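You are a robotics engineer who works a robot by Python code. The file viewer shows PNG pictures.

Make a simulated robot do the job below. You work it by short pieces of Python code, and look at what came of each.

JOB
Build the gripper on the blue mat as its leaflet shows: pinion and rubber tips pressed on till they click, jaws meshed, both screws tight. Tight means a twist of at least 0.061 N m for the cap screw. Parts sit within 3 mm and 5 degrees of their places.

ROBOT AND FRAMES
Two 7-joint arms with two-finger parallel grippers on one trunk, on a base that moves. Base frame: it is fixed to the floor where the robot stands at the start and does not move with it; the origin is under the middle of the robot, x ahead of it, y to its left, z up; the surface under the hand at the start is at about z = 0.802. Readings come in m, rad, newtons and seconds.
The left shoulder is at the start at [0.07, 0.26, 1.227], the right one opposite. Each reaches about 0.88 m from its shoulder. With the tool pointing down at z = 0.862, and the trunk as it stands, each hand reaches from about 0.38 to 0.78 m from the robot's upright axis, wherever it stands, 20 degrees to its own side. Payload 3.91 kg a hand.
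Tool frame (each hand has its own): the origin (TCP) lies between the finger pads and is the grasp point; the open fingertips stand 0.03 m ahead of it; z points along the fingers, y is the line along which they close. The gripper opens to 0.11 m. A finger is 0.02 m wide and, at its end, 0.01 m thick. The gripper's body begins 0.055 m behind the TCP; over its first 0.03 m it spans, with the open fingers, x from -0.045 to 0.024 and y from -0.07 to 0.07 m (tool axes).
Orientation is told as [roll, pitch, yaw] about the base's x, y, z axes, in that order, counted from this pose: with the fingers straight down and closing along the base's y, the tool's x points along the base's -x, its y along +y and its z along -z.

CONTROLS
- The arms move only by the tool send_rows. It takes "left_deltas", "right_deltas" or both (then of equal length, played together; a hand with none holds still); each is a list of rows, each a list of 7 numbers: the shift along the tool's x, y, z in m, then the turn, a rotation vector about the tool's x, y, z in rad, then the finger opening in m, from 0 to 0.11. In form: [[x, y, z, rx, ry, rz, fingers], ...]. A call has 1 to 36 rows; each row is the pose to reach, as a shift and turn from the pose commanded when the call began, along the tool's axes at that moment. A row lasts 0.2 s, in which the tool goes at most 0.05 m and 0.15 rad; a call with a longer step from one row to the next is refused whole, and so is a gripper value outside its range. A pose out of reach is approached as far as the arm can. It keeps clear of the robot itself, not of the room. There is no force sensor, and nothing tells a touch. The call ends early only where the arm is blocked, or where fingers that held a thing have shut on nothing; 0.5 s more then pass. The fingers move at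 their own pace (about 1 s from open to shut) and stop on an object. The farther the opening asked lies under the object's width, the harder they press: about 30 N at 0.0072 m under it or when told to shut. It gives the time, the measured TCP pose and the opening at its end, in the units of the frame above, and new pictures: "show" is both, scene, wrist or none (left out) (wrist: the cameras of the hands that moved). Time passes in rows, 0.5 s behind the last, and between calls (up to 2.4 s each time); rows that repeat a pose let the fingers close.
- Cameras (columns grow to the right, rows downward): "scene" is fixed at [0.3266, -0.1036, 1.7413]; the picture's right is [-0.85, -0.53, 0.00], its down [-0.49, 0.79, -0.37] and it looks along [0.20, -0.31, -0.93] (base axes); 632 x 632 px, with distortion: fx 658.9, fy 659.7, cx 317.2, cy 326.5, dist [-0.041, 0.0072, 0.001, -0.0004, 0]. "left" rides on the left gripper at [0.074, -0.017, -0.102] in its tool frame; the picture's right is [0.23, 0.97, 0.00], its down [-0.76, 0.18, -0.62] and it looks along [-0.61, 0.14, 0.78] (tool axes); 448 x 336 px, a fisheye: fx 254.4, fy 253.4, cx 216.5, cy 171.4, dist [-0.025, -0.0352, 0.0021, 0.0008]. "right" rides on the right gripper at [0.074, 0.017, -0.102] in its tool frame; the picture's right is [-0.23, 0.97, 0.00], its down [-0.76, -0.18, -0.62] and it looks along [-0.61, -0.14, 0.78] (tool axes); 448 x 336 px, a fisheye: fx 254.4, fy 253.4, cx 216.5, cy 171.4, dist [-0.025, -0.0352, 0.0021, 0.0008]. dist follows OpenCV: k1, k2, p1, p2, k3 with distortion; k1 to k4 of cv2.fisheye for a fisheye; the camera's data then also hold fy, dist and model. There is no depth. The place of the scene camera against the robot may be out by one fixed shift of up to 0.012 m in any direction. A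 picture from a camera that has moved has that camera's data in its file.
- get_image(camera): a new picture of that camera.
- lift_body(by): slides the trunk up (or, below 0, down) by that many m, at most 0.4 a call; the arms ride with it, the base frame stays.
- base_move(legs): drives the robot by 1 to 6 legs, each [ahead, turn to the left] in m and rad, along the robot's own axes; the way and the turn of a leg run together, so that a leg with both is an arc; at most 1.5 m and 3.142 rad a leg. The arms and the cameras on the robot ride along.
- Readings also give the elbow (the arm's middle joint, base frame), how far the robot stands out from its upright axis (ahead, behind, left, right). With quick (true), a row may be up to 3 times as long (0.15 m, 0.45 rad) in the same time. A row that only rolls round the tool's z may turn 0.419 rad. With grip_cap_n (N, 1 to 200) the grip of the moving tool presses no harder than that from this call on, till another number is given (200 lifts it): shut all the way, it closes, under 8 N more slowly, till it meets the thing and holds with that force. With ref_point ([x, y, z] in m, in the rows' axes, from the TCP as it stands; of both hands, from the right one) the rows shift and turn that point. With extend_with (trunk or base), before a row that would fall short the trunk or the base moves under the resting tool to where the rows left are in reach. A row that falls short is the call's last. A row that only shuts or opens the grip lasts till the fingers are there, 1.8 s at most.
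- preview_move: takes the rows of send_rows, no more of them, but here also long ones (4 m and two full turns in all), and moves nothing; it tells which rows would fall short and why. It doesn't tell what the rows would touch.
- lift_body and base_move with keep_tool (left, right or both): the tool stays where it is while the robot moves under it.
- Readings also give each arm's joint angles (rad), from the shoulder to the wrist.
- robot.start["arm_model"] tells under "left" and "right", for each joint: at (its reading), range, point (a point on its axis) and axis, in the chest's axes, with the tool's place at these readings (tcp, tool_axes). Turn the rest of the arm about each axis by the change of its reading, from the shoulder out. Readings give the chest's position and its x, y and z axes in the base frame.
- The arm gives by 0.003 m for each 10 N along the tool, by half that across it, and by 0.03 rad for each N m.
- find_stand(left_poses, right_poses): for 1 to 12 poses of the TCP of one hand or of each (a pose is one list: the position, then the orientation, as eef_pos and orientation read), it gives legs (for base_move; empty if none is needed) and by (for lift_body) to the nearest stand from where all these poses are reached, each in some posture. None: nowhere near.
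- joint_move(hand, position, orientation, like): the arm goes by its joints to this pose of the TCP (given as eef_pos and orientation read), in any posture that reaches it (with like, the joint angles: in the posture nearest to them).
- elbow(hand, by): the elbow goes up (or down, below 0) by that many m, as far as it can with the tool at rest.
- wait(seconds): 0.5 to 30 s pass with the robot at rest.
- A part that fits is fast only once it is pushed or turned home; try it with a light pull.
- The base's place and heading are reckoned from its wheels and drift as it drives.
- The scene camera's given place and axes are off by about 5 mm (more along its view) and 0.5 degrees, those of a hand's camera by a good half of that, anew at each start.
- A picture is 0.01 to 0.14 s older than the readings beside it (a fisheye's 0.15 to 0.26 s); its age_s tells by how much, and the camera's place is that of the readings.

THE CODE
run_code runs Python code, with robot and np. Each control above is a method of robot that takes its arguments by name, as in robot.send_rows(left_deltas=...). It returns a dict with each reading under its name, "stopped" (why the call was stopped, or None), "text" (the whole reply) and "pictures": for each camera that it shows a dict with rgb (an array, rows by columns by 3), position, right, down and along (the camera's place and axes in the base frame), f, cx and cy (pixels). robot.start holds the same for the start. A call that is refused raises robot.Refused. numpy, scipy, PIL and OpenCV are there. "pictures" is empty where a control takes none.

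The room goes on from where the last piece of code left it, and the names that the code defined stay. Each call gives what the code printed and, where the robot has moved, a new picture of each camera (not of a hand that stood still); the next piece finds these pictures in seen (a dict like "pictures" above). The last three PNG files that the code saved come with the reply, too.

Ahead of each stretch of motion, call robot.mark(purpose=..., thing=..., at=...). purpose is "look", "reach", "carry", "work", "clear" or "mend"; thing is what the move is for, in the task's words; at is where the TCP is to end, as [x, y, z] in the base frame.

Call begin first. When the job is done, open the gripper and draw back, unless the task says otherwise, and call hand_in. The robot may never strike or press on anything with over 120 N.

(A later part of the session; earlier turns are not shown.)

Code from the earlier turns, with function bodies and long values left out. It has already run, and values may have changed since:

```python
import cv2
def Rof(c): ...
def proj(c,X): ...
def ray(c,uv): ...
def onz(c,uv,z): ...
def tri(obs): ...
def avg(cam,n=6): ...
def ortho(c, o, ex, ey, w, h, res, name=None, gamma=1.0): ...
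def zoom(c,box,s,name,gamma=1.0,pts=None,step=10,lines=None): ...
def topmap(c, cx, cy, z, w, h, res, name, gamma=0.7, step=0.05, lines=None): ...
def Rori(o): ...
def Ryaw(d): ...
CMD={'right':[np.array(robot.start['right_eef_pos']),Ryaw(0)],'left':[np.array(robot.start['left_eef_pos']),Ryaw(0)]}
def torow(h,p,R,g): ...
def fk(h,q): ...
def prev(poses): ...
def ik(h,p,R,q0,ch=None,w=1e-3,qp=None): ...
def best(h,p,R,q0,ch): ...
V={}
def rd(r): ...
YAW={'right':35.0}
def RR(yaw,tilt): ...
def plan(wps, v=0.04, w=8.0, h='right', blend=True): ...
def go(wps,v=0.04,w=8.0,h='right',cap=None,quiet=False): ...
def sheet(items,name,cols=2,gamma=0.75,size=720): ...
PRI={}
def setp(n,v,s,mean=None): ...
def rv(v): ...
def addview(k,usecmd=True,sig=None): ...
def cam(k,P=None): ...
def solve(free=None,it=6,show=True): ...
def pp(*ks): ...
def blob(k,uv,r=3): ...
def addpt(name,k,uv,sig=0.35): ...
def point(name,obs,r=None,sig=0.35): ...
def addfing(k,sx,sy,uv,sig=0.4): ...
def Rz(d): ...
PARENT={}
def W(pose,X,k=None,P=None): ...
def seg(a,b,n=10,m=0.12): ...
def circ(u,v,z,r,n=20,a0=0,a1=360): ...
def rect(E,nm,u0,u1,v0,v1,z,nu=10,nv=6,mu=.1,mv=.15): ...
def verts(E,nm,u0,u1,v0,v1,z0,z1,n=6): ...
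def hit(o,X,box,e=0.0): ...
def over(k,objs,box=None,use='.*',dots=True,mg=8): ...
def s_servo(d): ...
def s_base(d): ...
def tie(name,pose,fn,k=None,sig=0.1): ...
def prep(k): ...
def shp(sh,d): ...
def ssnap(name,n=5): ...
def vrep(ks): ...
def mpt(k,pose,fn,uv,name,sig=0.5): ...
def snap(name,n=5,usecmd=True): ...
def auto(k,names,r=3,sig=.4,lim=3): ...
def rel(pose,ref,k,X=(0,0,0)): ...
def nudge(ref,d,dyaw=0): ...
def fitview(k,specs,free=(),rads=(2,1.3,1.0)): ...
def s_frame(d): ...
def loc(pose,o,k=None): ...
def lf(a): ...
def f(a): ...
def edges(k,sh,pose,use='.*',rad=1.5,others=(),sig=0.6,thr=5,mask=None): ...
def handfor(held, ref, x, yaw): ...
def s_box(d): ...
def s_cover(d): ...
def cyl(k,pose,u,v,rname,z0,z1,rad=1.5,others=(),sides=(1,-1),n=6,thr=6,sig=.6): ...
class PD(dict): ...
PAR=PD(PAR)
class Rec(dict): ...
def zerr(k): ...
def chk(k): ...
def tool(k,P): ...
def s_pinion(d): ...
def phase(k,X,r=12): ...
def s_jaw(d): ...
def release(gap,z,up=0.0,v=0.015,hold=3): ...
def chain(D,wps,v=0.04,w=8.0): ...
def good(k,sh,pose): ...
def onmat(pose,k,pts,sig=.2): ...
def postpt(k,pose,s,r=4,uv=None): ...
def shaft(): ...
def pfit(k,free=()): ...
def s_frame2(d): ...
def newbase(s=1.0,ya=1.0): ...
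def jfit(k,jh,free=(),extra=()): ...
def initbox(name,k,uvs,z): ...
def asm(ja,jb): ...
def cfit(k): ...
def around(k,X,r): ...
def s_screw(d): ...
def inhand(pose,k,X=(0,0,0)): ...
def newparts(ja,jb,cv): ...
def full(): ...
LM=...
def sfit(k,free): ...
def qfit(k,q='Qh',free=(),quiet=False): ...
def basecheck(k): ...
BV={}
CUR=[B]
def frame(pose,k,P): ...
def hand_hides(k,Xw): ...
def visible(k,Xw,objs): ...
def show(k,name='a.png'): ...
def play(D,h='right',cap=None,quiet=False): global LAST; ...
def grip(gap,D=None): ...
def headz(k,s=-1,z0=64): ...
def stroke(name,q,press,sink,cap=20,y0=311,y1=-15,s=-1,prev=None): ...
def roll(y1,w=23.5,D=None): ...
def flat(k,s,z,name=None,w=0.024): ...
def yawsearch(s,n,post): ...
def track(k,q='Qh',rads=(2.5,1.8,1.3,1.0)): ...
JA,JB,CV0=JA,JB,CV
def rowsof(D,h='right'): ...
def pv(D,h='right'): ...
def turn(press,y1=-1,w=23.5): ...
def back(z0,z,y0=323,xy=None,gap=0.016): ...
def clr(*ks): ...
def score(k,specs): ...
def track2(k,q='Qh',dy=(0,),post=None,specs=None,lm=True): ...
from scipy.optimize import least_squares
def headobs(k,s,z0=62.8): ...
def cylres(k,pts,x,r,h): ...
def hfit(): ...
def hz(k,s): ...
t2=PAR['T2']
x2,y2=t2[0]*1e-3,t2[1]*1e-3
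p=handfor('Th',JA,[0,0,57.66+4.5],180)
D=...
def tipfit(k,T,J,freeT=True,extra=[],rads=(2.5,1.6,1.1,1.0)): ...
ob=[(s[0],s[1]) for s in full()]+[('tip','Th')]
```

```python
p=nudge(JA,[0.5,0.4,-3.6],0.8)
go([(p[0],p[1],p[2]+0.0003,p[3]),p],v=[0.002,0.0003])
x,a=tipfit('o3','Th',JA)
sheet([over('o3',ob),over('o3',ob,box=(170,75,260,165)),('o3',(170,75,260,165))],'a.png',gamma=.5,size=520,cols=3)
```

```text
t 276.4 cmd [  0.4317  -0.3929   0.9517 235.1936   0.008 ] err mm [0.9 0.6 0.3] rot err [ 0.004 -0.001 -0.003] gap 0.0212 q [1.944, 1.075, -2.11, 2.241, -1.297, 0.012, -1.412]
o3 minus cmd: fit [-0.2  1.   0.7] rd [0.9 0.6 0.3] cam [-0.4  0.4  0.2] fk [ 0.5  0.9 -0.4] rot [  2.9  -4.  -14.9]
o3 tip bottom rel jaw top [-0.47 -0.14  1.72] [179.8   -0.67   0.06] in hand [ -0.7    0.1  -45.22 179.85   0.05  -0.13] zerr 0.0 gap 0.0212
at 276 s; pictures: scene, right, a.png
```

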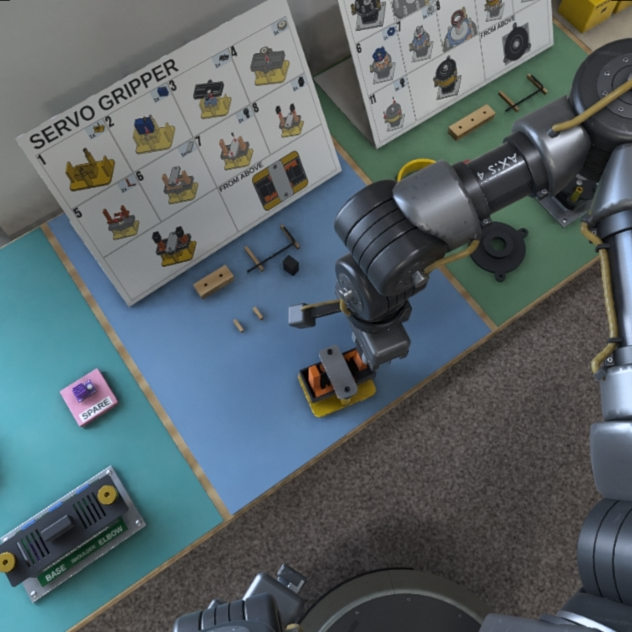

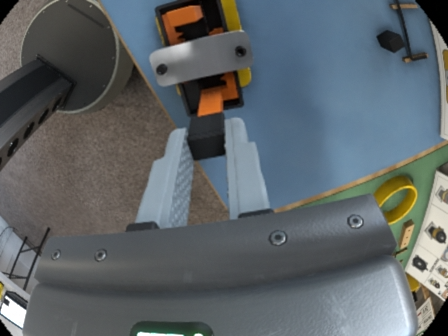

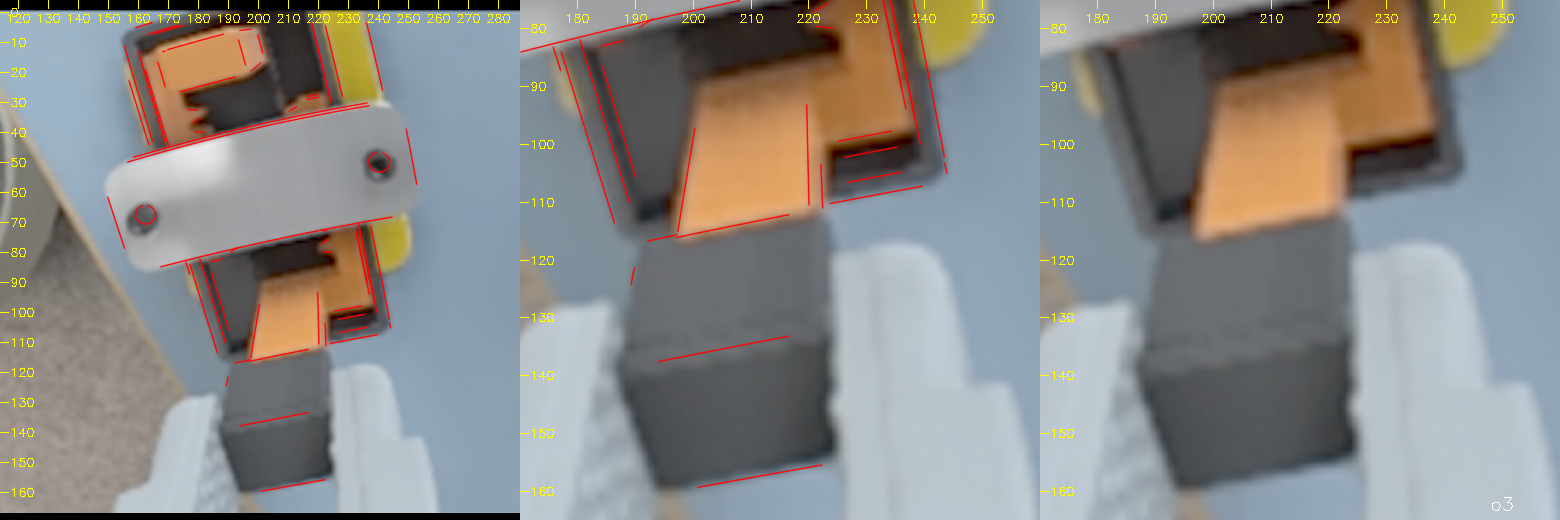

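```python
p=nudge(JA,[0.25,0.0,-3.6],0)
go([(p[0],p[1],p[2]+0.003,p[3]),(p[0],p[1],p[2]+0.0003,p[3]),p],v=[0.0007,0.0014,0.0003])
x,a=tipfit('o4','Th',JA)
sheet([over('o4',ob),over('o4',ob,box=(170,75,260,165)),('o4',(170,75,260,165))],'a.png',gamma=.5,size=520,cols=3)
```

```text
t 277.3 cmd [  0.4315  -0.3931   0.9481 235.1936   0.008 ] err mm [ 1.3  0.9 -0.7] rot err [ 0.004 -0.001 -0.003] gap 0.0212 q [1.937, 1.077, -2.112, 2.238, -1.293, 0.003, -1.417]
o4 minus cmd: fit [-0.3  0.3  0.3] rd [ 1.3  0.9 -0.7] cam [ 0.8 -1.5  0.6] fk [0.9 0.1 0.4] rot [  2.7  -2.6 -12.8]
o4 tip bottom rel jaw top [ 0.45  0.11 -2.31] [179.9   -0.62   0.15] in hand [ -0.71   0.1  -45.19 179.83   0.09  -0.14] zerr 0.1 gap 0.0212
at 277 s; pictures: scene, right, a.png
```

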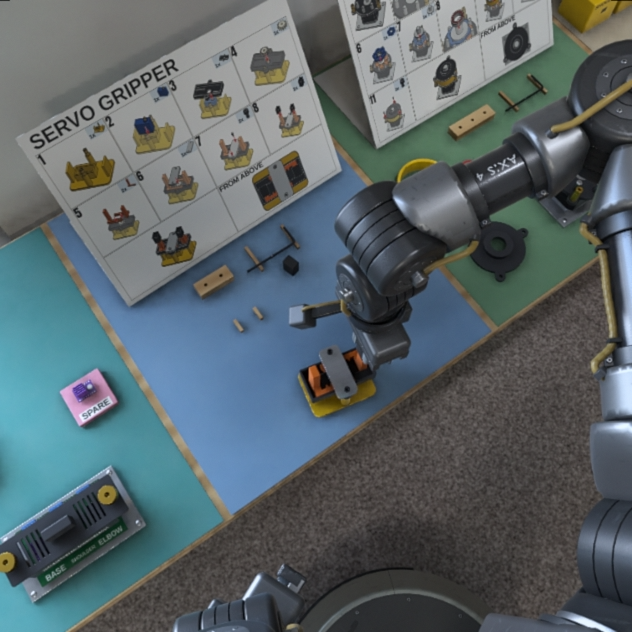

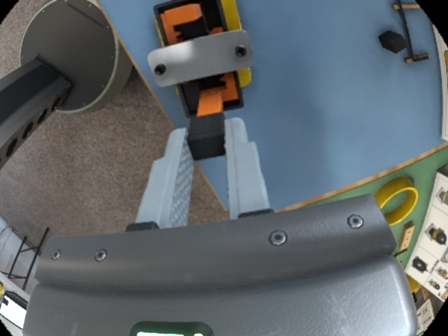

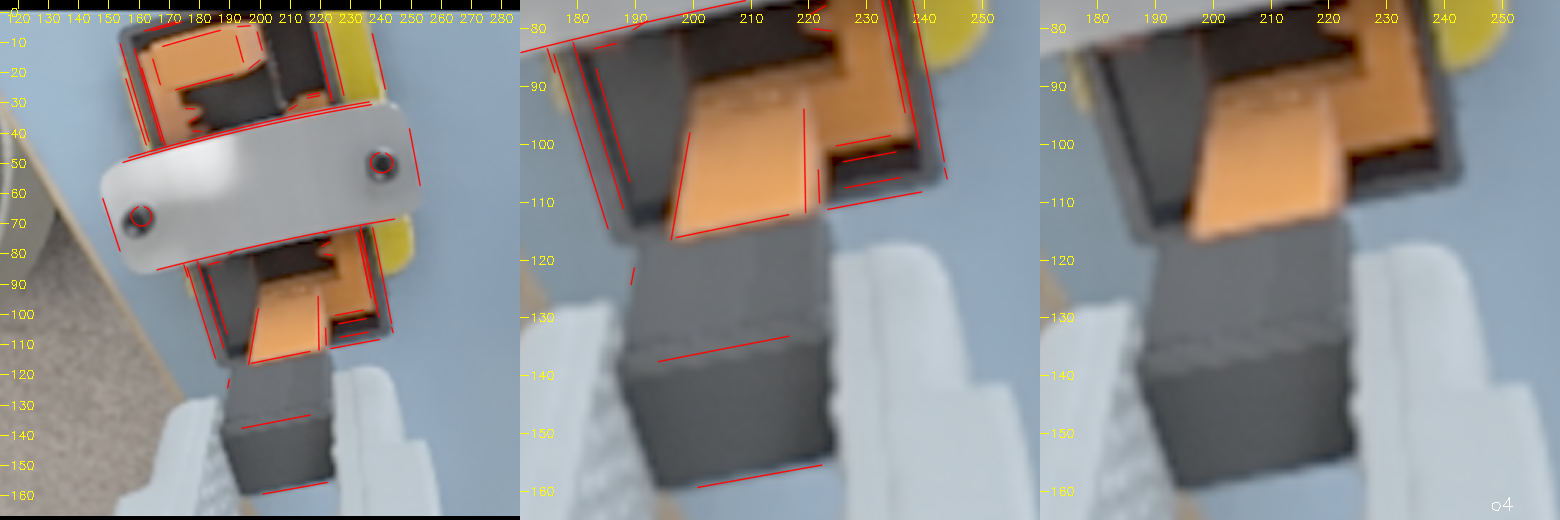

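```python
p=nudge(JA,[-0.15,0.0,-21.0],0)
robot.mark(purpose='work',thing='first rubber tip',at=[p[0],p[1],p[2]])
go([(p[0],p[1],p[2]+0.004,p[3]),(p[0],p[1],p[2]+0.0003,p[3]),p],v=[0.0045,0.002,0.0003])
x,a=tipfit('o5','Th',JA)
sheet([over('o5',ob),over('o5',ob,box=(170,75,260,165)),('o5',(170,75,260,165))],'a.png',gamma=.5,size=520,cols=3)
```

```text
t 278.9 cmd [  0.4316  -0.3931   0.9271 235.1936   0.008 ] err mm [-1.   0.   1.8] rot err [ 0.005 -0.003 -0.003] gap 0.0212 q [1.881, 1.072, -2.119, 2.218, -1.26, -0.044, -1.433]
o5 minus cmd: fit [-0.2  0.7  2.4] rd [-1.   0.   1.8] cam [-0.9 -0.5  2.3] fk [0.6 0.7 2.5] rot [  2.4  -6.4 -13.1]
o5 tip bottom rel jaw top [ -0.18   0.13 -21.17] [179.89  -0.74  -0.  ] in hand [ -0.72   0.1  -45.17 179.84   0.12  -0.14] zerr 2.2 gap 0.0212
at 279 s; pictures: scene, right, a.png
```

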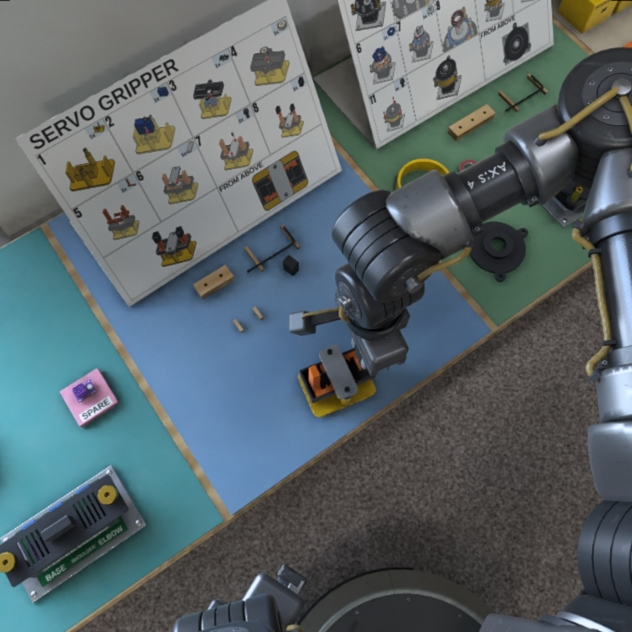

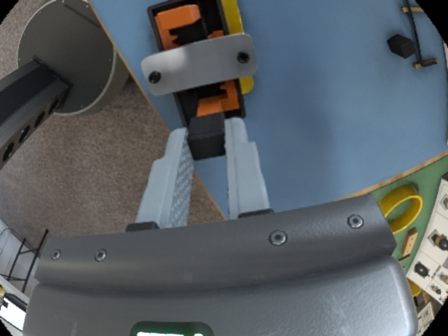

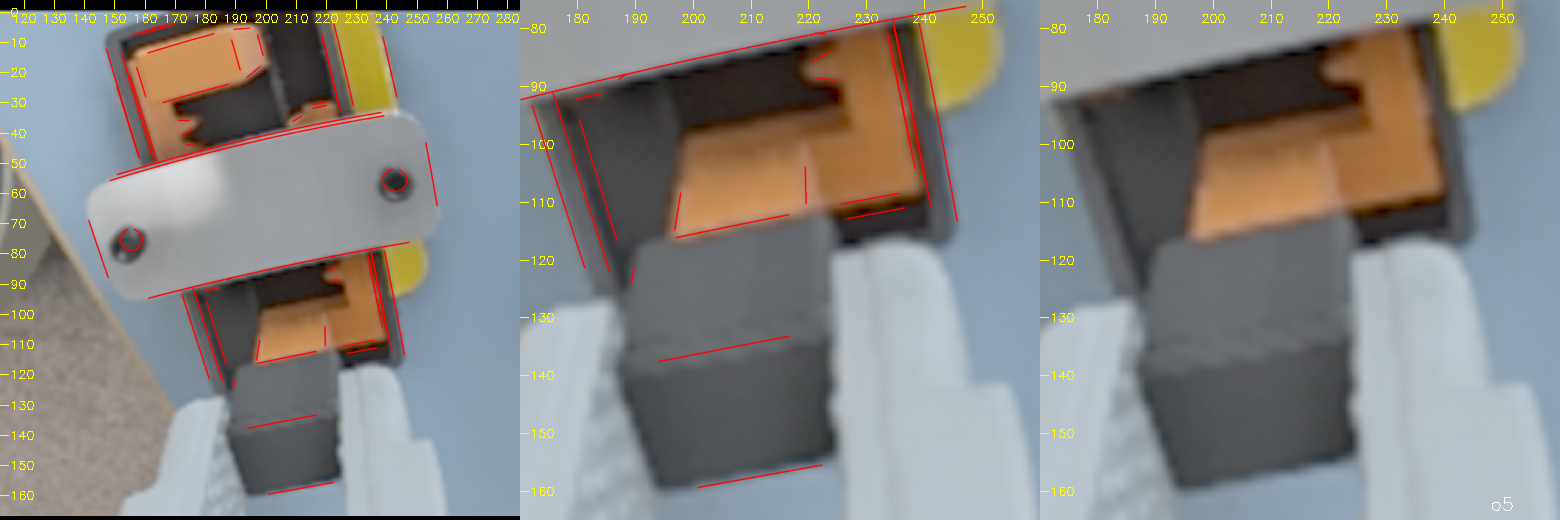

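```python
p=nudge(JA,[0,0.0,-8.7],0)
robot.mark(purpose='work',thing='first rubber tip',at=[p[0],p[1],0.927])
go([(p[0],p[1],p[2]+0.0003,p[3]),p],v=[0.0021,0.0003])
x,a=tipfit('o6','Th',JA)
sheet([over('o6',ob),over('o6',ob,box=(170,75,260,165)),('o6',(170,75,260,165))],'a.png',gamma=.5,size=520,cols=3)
```

```text
t 280.2 cmd [  0.4316  -0.3932   0.9184 235.1936   0.008 ] err mm [ 0.2 -0.2  9.3] rot err [-0.002 -0.007 -0.006] gap 0.0212 q [1.871, 1.07, -2.117, 2.213, -1.258, -0.056, -1.433]
o6 minus cmd: fit [-0.2  1.   8.9] rd [ 0.2 -0.2  9.3] cam [ 0.1 -0.  10.1] fk [-0.9  1.6 10.1] rot [ -1.5  -9.4 -12.7]
o6 tip bottom rel jaw top [ -0.32   0.14 -23.31] [179.91  -0.62  -0.24] in hand [ -0.72   0.1  -45.15 179.84   0.16  -0.1 ] zerr 9.8 gap 0.0212
at 280 s; pictures: scene, a.png
```

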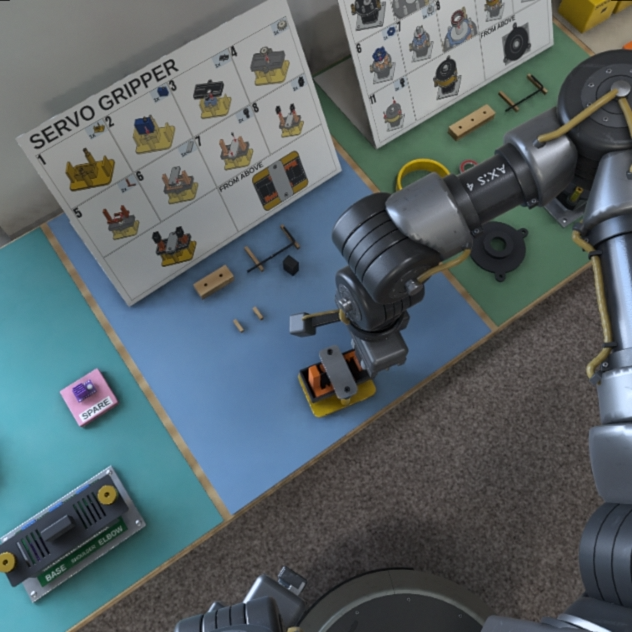

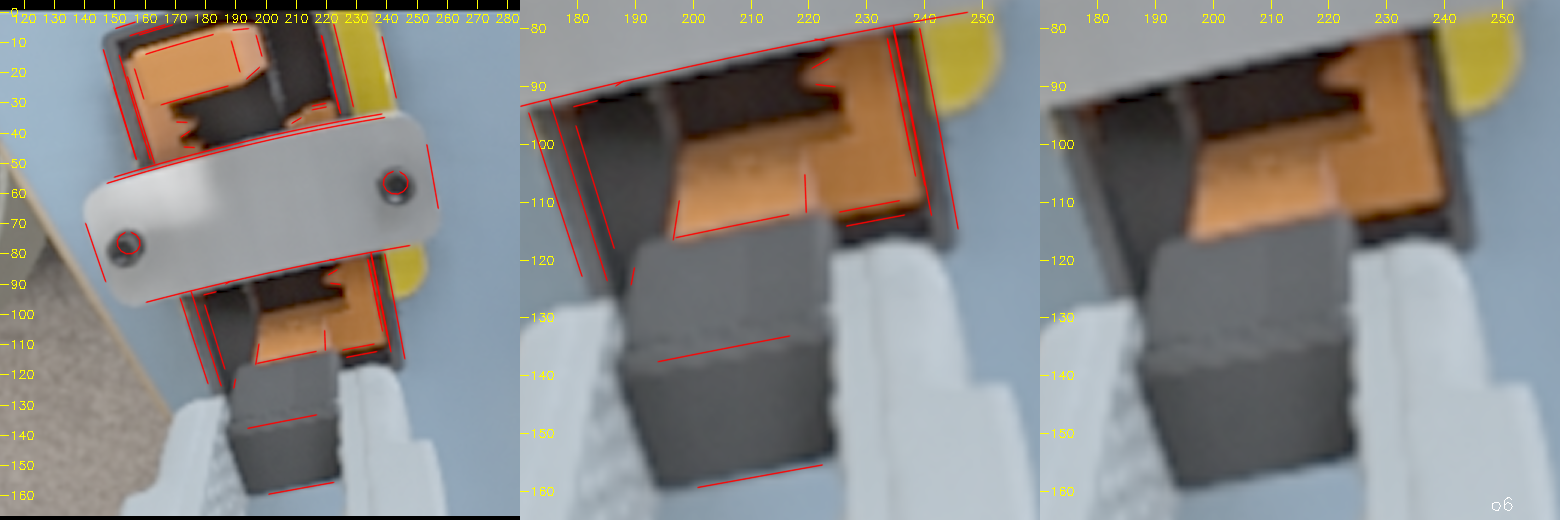

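```python
go([(None,None,0.9302),(None,None,0.9305)],v=[0.004,0.0003])
snap('o7'); PRI['v_o7'][1][2]=5
def tiprel(k,T,J,extra=[]):
    if k not in V: snap(k)
    BV[k]=CUR[0]; PRI['v_'+k][1][:]=[3,3,5,30,30,10]; best_=None
    specs=full()+extra+[('tip',T,'(top|bot|ver).*',dict(sig=.7,thr=8))]
    for z0 in (0,-3):
        clr(k); PAR['v_'+k][:]=0; PAR['v_'+k][2]=z0; fitview(k,specs,[],rads=(3,2.2,1.6,1.1,1.0)); s=score(k,specs)
        x,a=rel(T,J,k); print(k,round(s),(x-[0,0,PAR['jaw'][2]]).round(2),a)
    vrep([k]); print('zerr',zerr(k))
tiprel('o7','Th',JA)
sheet([over('o7',ob),('o6',(170,75,260,165)),('o7',(170,75,260,165))],'a.png',gamma=.5,size=520,cols=3)
```

```text
t 281.3 cmd [  0.4316  -0.3932   0.9305 235.1936   0.008 ] err mm [ 1.  -0.2 -0.8] rot err [ 0.005 -0.001 -0.006] gap 0.0212 q [1.899, 1.066, -2.145, 2.218, -1.246, -0.042, -1.431]
o7 137 [  0.18   0.07 -23.07] [179.87  -1.55  -0.37]
o7 138 [  0.17   0.07 -23.08] [179.88  -1.54  -0.38]
o7 minus cmd: fit [-1.1  0.1 -2.9] rd [ 1.  -0.2 -0.8] cam [ 1.  -1.2  0.1] fk [ 0.1  0.3 -0. ] rot [ 10.2 -20.7 -13.4]
zerr -0.24274436676363642
at 281 s; pictures: scene, a.png
```

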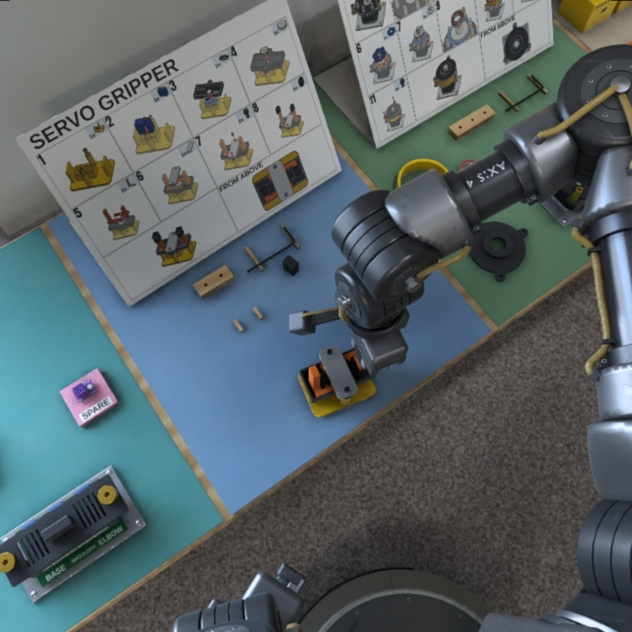

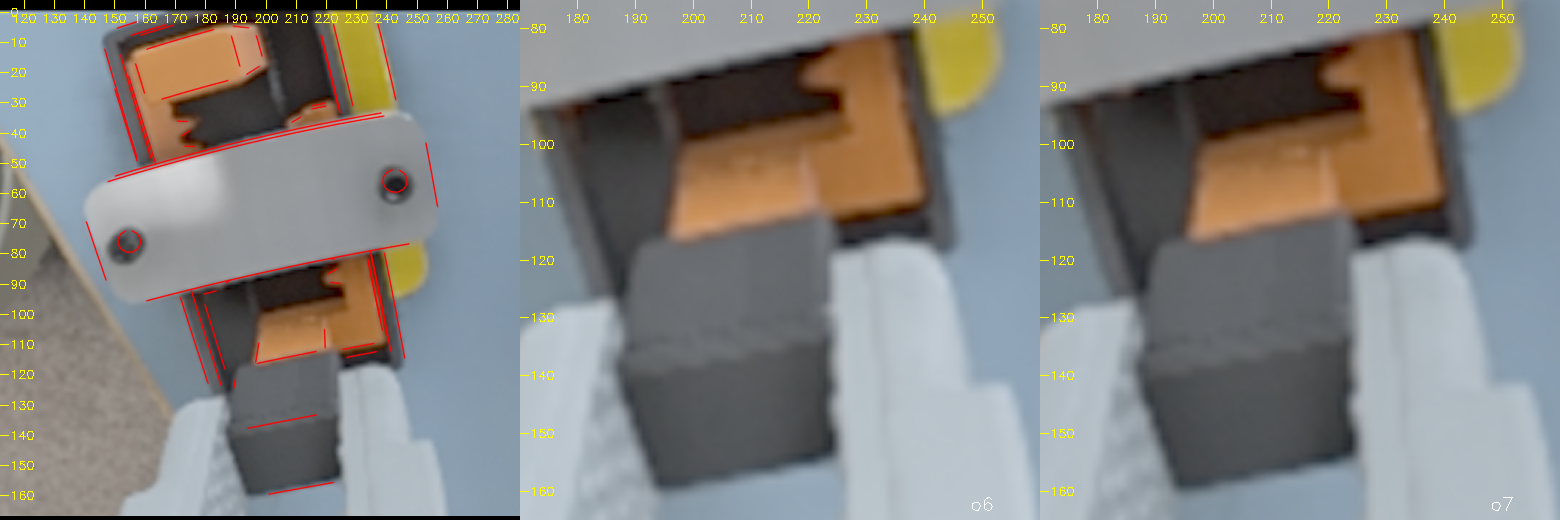

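```python
t1=PAR['T1']; x1,y1=t1[0]*1e-3,t1[1]*1e-3; p0=CMD['right'][0].copy()
def toT1(ps):
    y0=YAW['right']; f=lambda s:y0+(ps-y0)*s
    D=plan([(None,None,0.9272)],v=0.002); D=grip(0.038,D)
    return chain(D,[(p0[0],p0[1],0.944),(p0[0]+0.02,p0[1]-0.012,0.953,f(.12)),(0.52,-0.44,0.94,f(.5)),(x1-0.012,y1+0.006,0.893,f(.92)),(x1,y1,0.868,ps),(x1,y1,0.8478),(x1,y1,0.847)],v=[0.015,0.025,0.04,0.035,0.022,0.012,0.001])
for ps in (262,172,82):
    D=toT1(ps); print(ps,len(D)); pv(D)
```

```text
262 14
every row is in reach
172 16
every row is in reach
82 26
every row is in reach
at 281 s; pictures: scene
```

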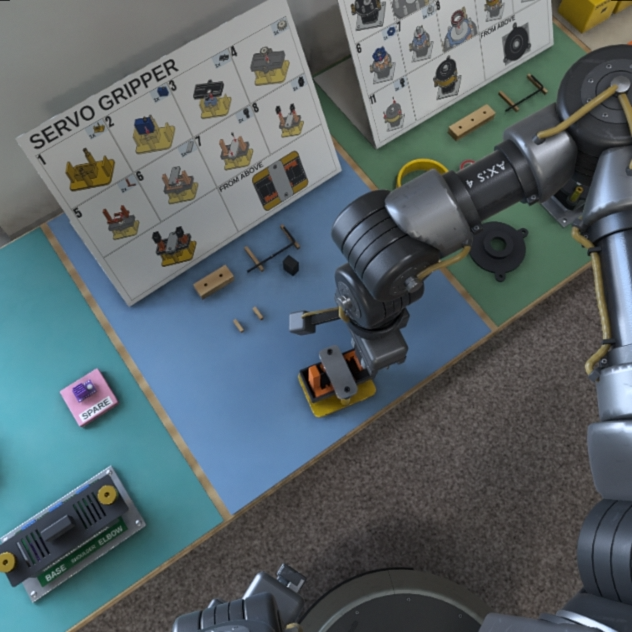

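```python
D=toT1(t1[3]+180)
robot.mark(purpose='reach',thing='second rubber tip',at=[x1,y1,0.847])
play(D)
snap('p1'); fitview('p1',[('tip','T1','.*',dict(sig=.7))],[],rads=(3,2,1.3,1)); vrep(['p1']); good('p1','tip','T1'); xh=inhand('T1','p1'); print(xh)
ssnap('S_p1')
sheet([over('p1',[('tip','T1')],mg=30),('S_p1',(285,325,390,430))],'a.png',gamma=.5,size=700,cols=2)
```

```text
t 284.7 cmd [  0.6139  -0.486    0.847  261.9707   0.038 ] err mm [-0.1  1.6 -0.6] rot err [-0.006  0.002 -0.   ] gap 0.0382 q [1.616, 0.768, -2.176, 1.173, -1.047, 0.239, -2.539]
p1 minus cmd: fit [ 0.2  0.5 -0.9] rd [-0.1  1.6 -0.6] cam [-0.8 -0.7 -0.3] fk [-0.7  0.8  0. ] rot [-3.4 -0.4 -0.4]
('e', 'p1', 'tip', 'T1') 31 0.3
[  0.39  -0.17 -44.65]
at 285 s; pictures: scene, right, a.png
```

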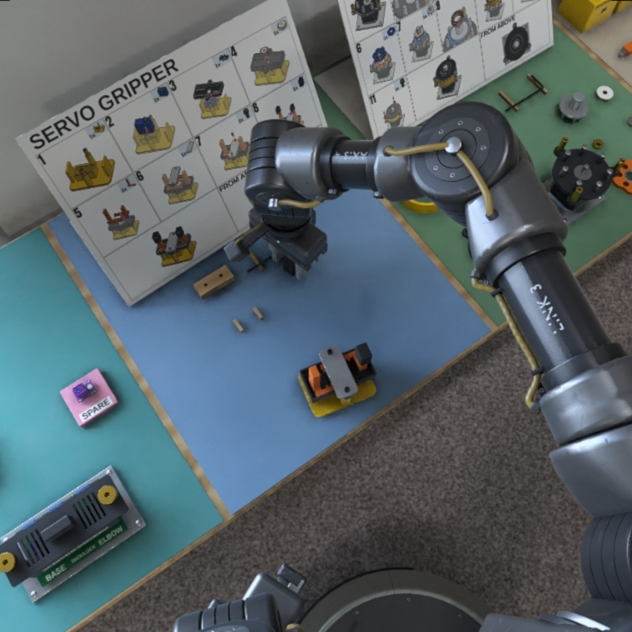

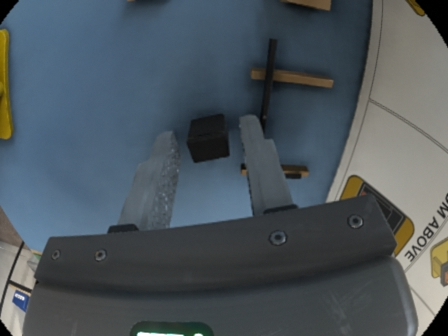

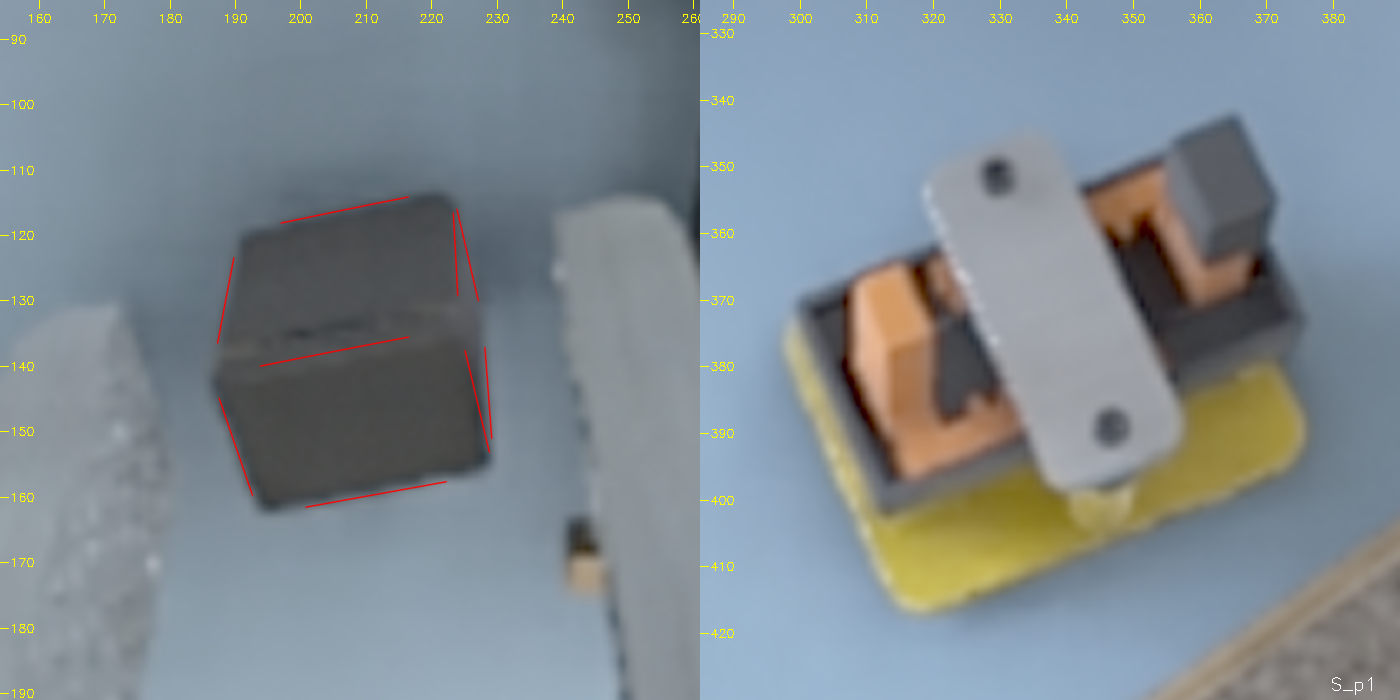

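```python
LM[:]=[l for l in LM if l[1]!='T1']
setp('B_p',[453.6,-363.1,0,55.55,0,0],[1,1,1e-4,1,1e-4,1e-4]); CUR[0]='B_p'
PARENT['Tg']='hand'; setp('Tg',[xh[0],0.1,xh[2],180,0,0],[.6,.4,.5,1,.6,1.0])
PARENT['TA']=JA; setp('TA',[0,0,57.66-23.3,0,0,0],[.3,.3,.5,1,.5,.5])
p=handfor('Tg',JB,[0,0,57.66+3.0],0); print(p)
robot.mark(purpose='carry',thing='second rubber tip',at=[p[0],p[1],p[2]-0.026])
D=grip(0.008)
D=chain(D,[(x1,y1,0.862),(x1-0.015,y1+0.016,0.91,257),(p[0]+0.045,p[1]-0.05,0.957,240),(p[0]+0.006,p[1]-0.006,0.960,p[3]),(p[0],p[1],p[2]+0.0004,p[3]),p],v=[0.015,0.03,0.04,0.025,0.007,0.0003])
if pv(D): play(D,cap=200)
EX=[('tip','TA','(top|bot|ver).*',dict(sig=1.0,thr=8))]
x,a=tipfit('p2','Tg',JB,extra=EX)
ob=[(s[0],s[1]) for s in full()]+[('tip','Tg'),('tip','TA')]
sheet([over('p2',ob),over('p2',ob,box=(160,55,270,165)),('p2',(160,55,270,165))],'a.png',gamma=.5,size=520,cols=3)
```

```text
(np.float64(0.47369734809897834), np.float64(-0.33290244410930264), np.float64(0.9530882252701045), np.float64(235.60548035628904))
every row is in reach
t 288.1 cmd [  0.4737  -0.3329   0.9531 235.6055   0.008 ] err mm [-0.3  0.8 -0.3] rot err [-0.002  0.005  0.   ] gap 0.0213 q [1.873, 0.864, -2.033, 2.147, -1.278, 0.044, -1.299]
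p2 minus cmd: fit [0.1 0.4 0.2] rd [-0.3  0.8 -0.3] cam [ 0.1  0.1 -0.3] fk [-0.5  0.4  0.8] rot [-5.8  0.6  8.7]
p2 tip bottom rel jaw top [-0.27 -0.05  3.39] [ 0.45  0.38 -0.15] in hand [  0.79   0.13 -44.47 179.96   0.01  -0.36] zerr 0.1 gap 0.0213
at 288 s; pictures: scene, right, a.png
```

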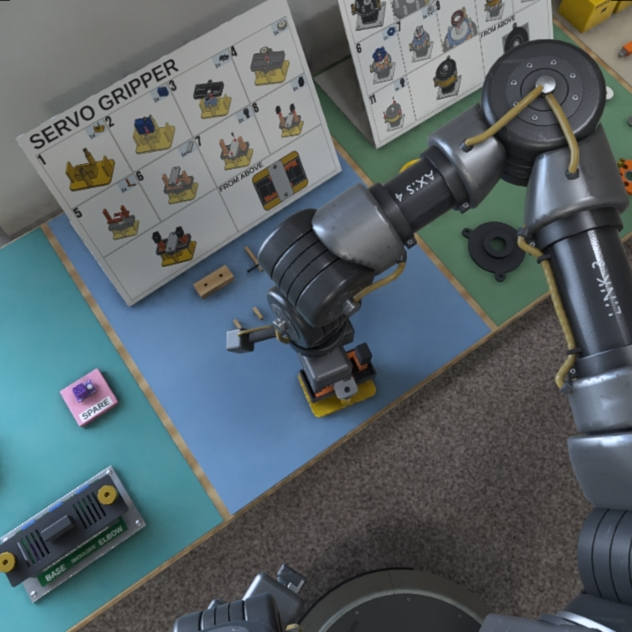

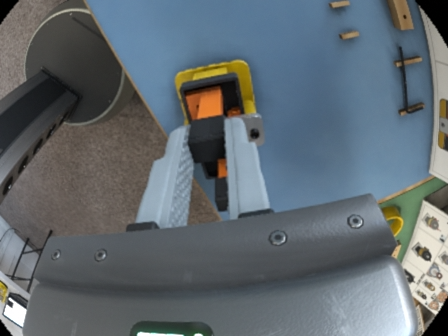

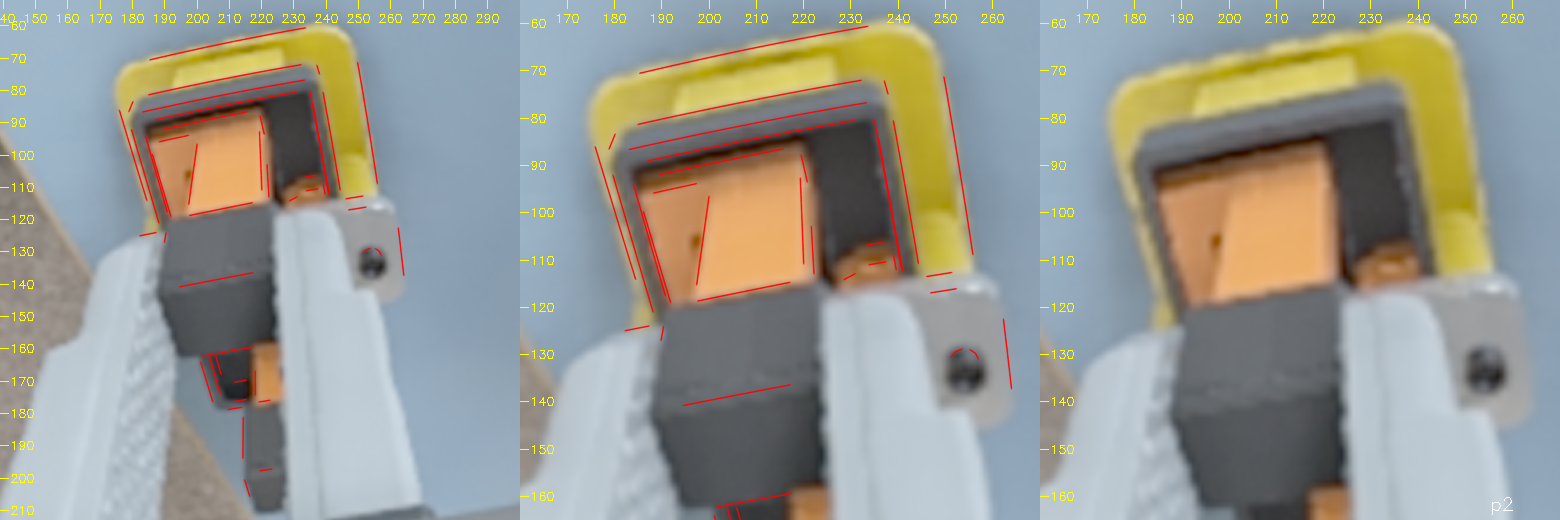

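```python
p=nudge(JB,[0.15,0.1,-5.6],0)
go([(p[0],p[1],p[2]+0.0035,p[3]),(p[0],p[1],p[2]+0.0003,p[3]),p],v=[0.0021,0.0016,0.0003])
x,a=tipfit('p3','Tg',JB,extra=EX)
sheet([over('p3',ob),over('p3',ob,box=(160,55,270,165)),('p3',(160,55,270,165))],'a.png',gamma=.5,size=520,cols=3)
```

```text
t 289.9 cmd [  0.4737  -0.3327   0.9475 235.6055   0.008 ] err mm [-0.6 -0.1  0.2] rot err [-0.003  0.003  0.   ] gap 0.0213 q [1.861, 0.866, -2.035, 2.145, -1.271, 0.03, -1.3]
p3 minus cmd: fit [ 0.3  0.5 -0.6] rd [-0.6 -0.1  0.2] cam [-0.8 -1.2  0.5] fk [-0.5 -0.3  1.4] rot [-3.1  2.2  4.3]
p3 tip bottom rel jaw top [ 0.16  0.17 -3.02] [0.15 0.31 0.  ] in hand [  0.8    0.13 -44.47 179.91  -0.    -0.35] zerr 0.7 gap 0.0213
at 290 s; pictures: scene, right, a.png
```

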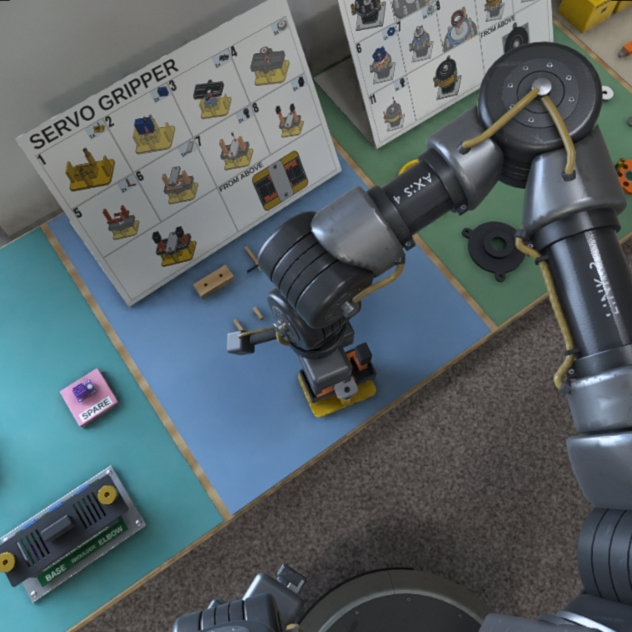

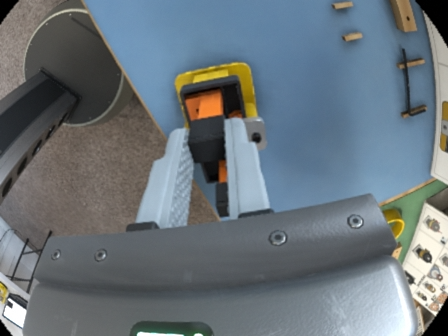

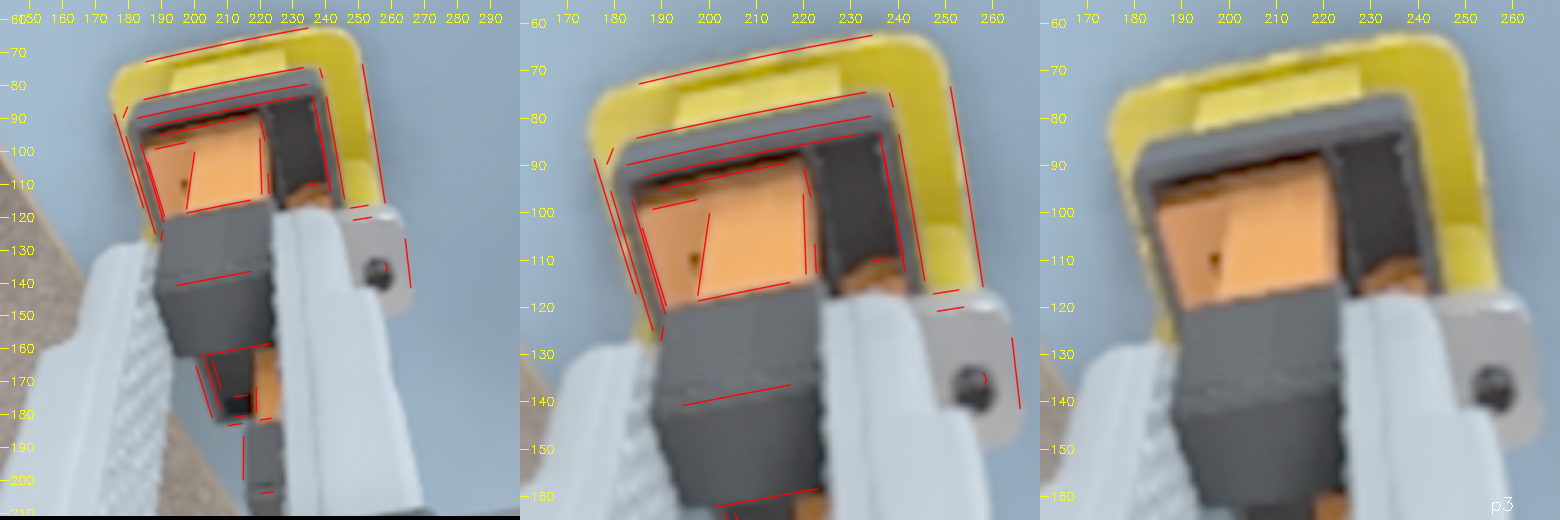

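```python
robot.mark(purpose='work',thing='second rubber tip',at=[p[0],p[1],0.9267])
go([(None,None,0.930),(None,None,0.9177),(None,None,0.9174)],v=[0.0045,0.0022,0.0003])
x,a=tipfit('p4','Tg',JB,extra=EX)
sheet([over('p4',ob),over('p4',ob,box=(160,55,270,165)),('p4',(160,55,270,165))],'a.png',gamma=.5,size=520,cols=3)
```

```text
t 292.2 cmd [  0.4737  -0.3327   0.9174 235.6055   0.008 ] err mm [-0.3 -0.2  9.5] rot err [-0.006 -0.004  0.002] gap 0.0213 q [1.803, 0.859, -2.042, 2.121, -1.244, -0.024, -1.319]
p4 minus cmd: fit [-0.1  0.1  8.5] rd [-0.3 -0.2  9.5] cam [-1.  -0.7  9.5] fk [-1.6  1.5  9.4] rot [-6.7 -5.3  0.1]
p4 tip bottom rel jaw top [ -0.51  -0.25 -23.97] [-0.08  0.19 -0.43] in hand [  0.81   0.2  -44.49 179.91   0.03  -0.4 ] zerr 9.5 gap 0.0213
at 292 s; pictures: scene, right, a.png
```

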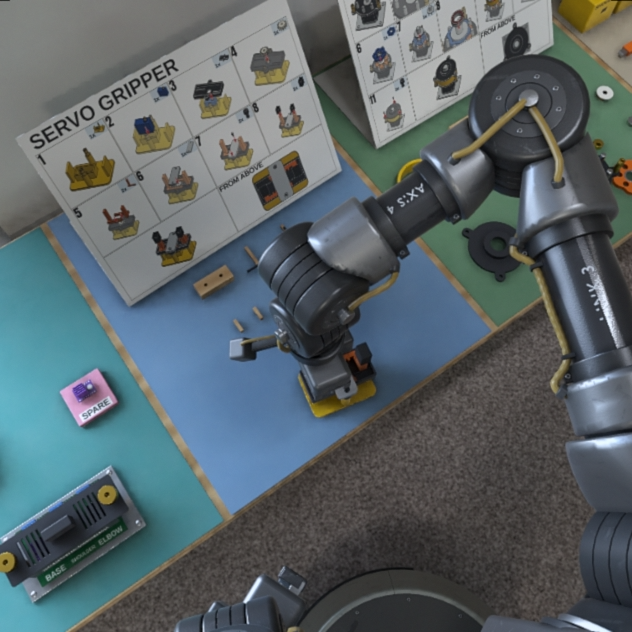

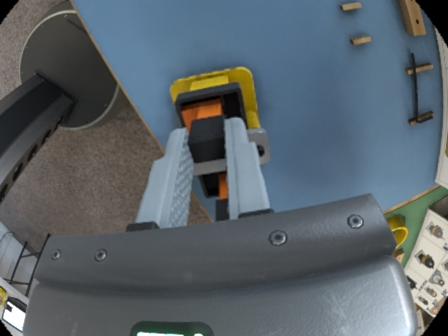

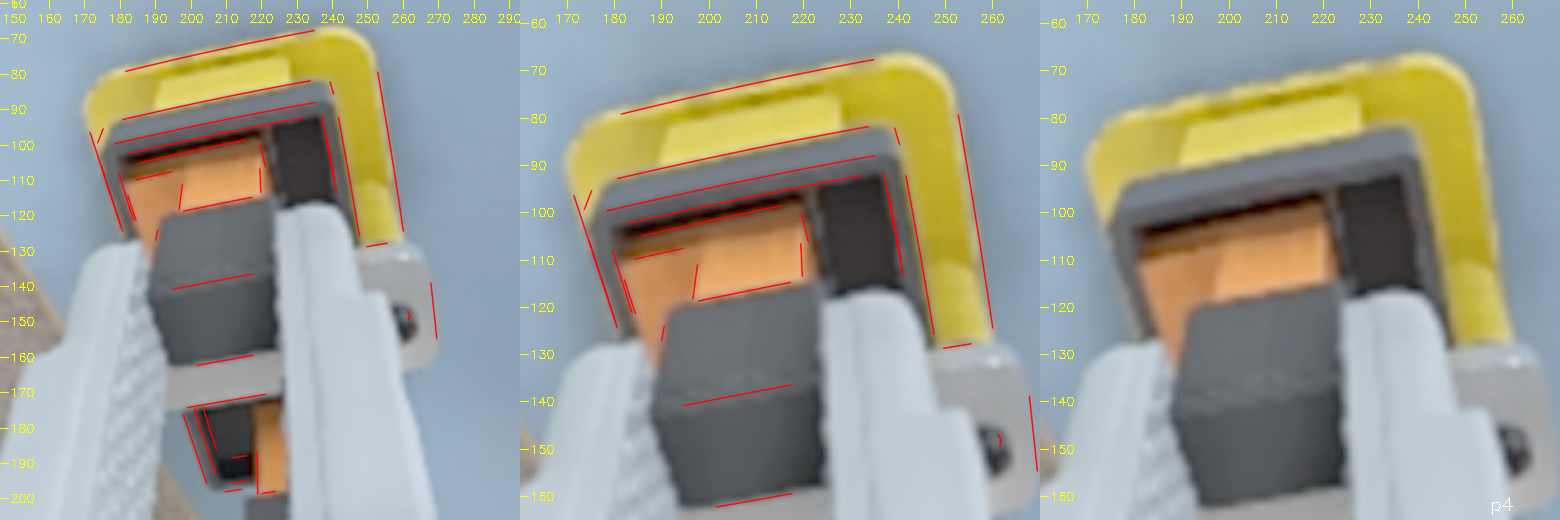

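```python
go([(None,None,0.9292),(None,None,0.9295)],v=[0.004,0.0003])
tiprel('p5','Tg',JB,extra=EX)
sheet([over('p5',ob),('p4',(160,55,270,165)),('p5',(160,55,270,165))],'a.png',gamma=.5,size=520,cols=3)
```

```text
t 293.4 cmd [  0.4737  -0.3327   0.9295 235.6055   0.008 ] err mm [-1.2 -0.8 -0.6] rot err [-0.002  0.003  0.   ] gap 0.0213 q [1.808, 0.86, -2.037, 2.129, -1.251, -0.014, -1.312]
p5 104 [ -0.81   0.32 -23.25] [-0.23  0.73 -0.45]
p5 104 [ -0.81   0.32 -23.25] [-0.23  0.73 -0.46]
p5 minus cmd: fit [-0.5  0.5 -2.8] rd [-1.2 -0.8 -0.6] cam [-1.6 -1.3 -1.3] fk [-0.2  1.4 -1.5] rot [-14.7  -0.4  -2.5]
zerr -1.1314566393352266
at 293 s; pictures: scene, a.png
```

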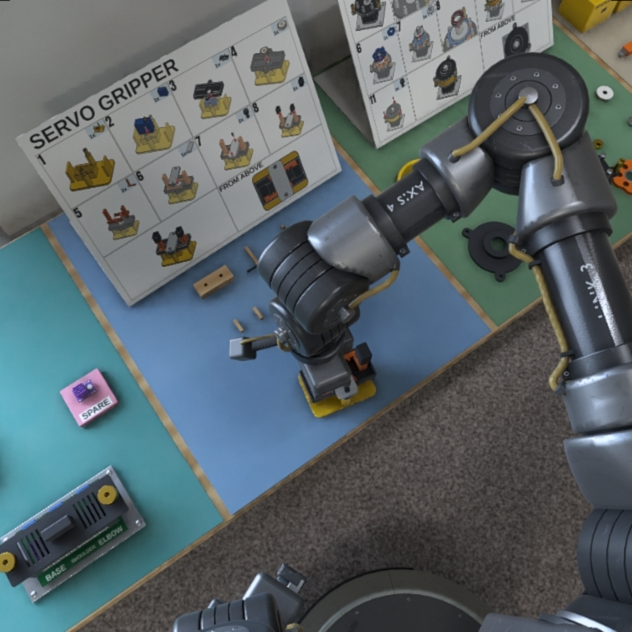

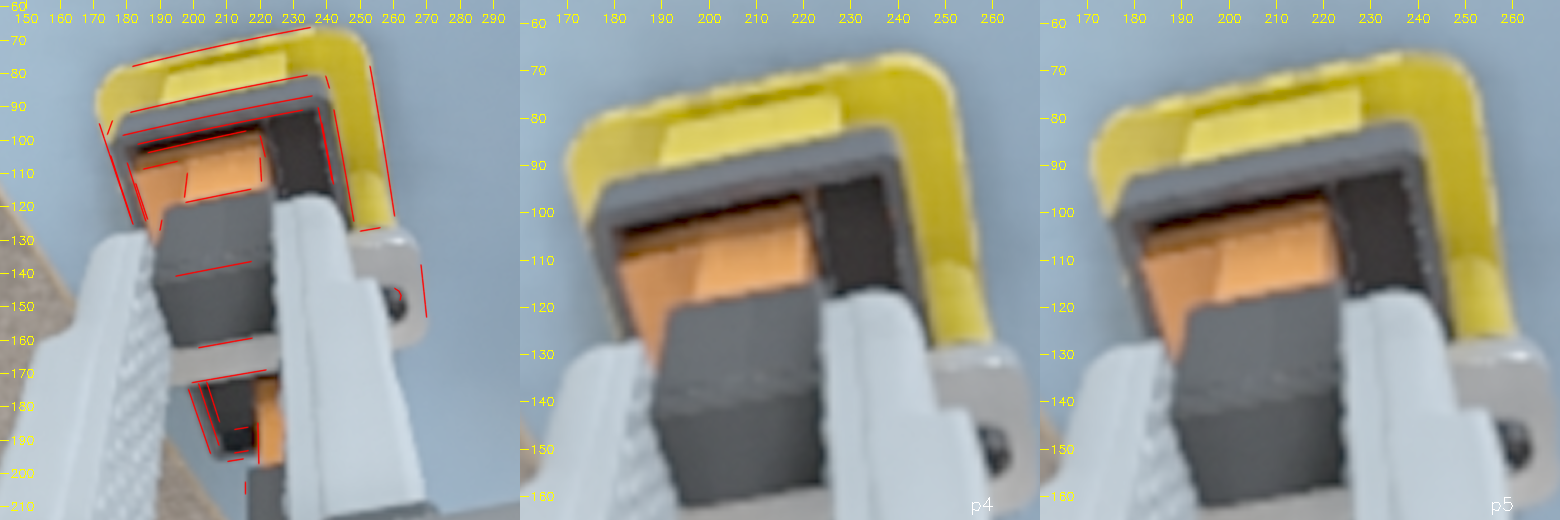

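```python
tiprel('p6','Tg',JB,extra=EX)
def shift(k0,k1,box):
    a=np.asarray(V[k0]['rgb'],np.float32).mean(2)[box[1]:box[3],box[0]:box[2]]; b=np.asarray(V[k1]['rgb'],np.float32).mean(2)[box[1]:box[3],box[0]:box[2]]
    w=np.eye(2,3,dtype=np.float32); cc,w=cv2.findTransformECC(a,b,w,cv2.MOTION_TRANSLATION,(3,100,1e-5),None,1); return w[:,2].round(2),round(cc,3)
BX={'rest1':(335,0,368,18),'rest2':(345,30,376,52),'key1':(402,58,436,80),'key2':(402,105,436,128),'ring':(385,222,412,250),'robotbase':(15,5,75,75),'robotbase2':(70,105,135,135),'edge':(135,115,165,150),'jaw':(186,102,220,116),'tip':(190,125,222,165)}
for n,b in BX.items(): print(n,shift('p4','p6',b))
# hand motion from the static landmarks
c=cam('p4'); pts=[];uv1=[]
for n,z in (('rest1',.807),('rest2',.807),('key1',.809),('key2',.809),('ring',.81),('robotbase',.3),('robotbase2',.3)):
    b=BX[n]; u=np.array([(b[0]+b[2])/2,(b[1]+b[3])/2]); pts.append(np.ravel(onz(c,u,z))); uv1.append(u+shift('p4','p6',b)[0])
pts=np.array(pts); uv1=np.array(uv1); tp=tool('p4',PAR)[0]
f=lambda d:np.r_[(proj(c,(pts-tp-d[:3]*1e-3)@rv(d[3:]*1e-3)+tp)-uv1).ravel()/0.15,d[:2]/1.0,d[2]/5,d[3:]/8]
r=least_squares(f,np.zeros(6)); print('hand moved',r.x.round(2),np.sqrt(np.diag(np.linalg.inv(r.jac.T@r.jac))).round(2))
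```

```text
p6 105 [ -0.78   0.31 -23.2 ] [-0.23  0.74 -0.45]
p6 105 [ -0.79   0.32 -23.21] [-0.23  0.74 -0.45]
p6 minus cmd: fit [-0.5  0.5 -2.8] rd [-1.2 -0.8 -0.6] cam [-1.6 -1.3 -1.3] fk [-0.2  1.4 -1.5] rot [-14.8  -0.   -2.5]
zerr -1.1314566393352266
rest1 (array([ 0.9, -0.5], dtype=float32), 0.833)
rest2 (array([ 0.63, -0.47], dtype=float32), 0.772)
key1 (array([ 0.7 , -0.37], dtype=float32), 0.942)
key2 (array([ 0.73, -0.35], dtype=float32), 0.958)
ring (array([ 0.3 , -0.15], dtype=float32), 0.931)
robotbase (array([ 1.26, -0.93], dtype=float32), 0.993)
robotbase2 (array([ 1.28, -1.21], dtype=float32), 0.977)
edge (array([ 1.04, -1.19], dtype=float32), 0.95)
jaw (array([ 0.22, -0.52], dtype=float32), 0.977)
tip (array([-0.02,  0.02], dtype=float32), 0.999)
hand moved [-0.42 -0.12  1.01  2.    5.77 -0.13] [0.31 0.18 0.27 0.75 0.92 0.77]
at 293 s; pictures: none, as the robot has not moved
```

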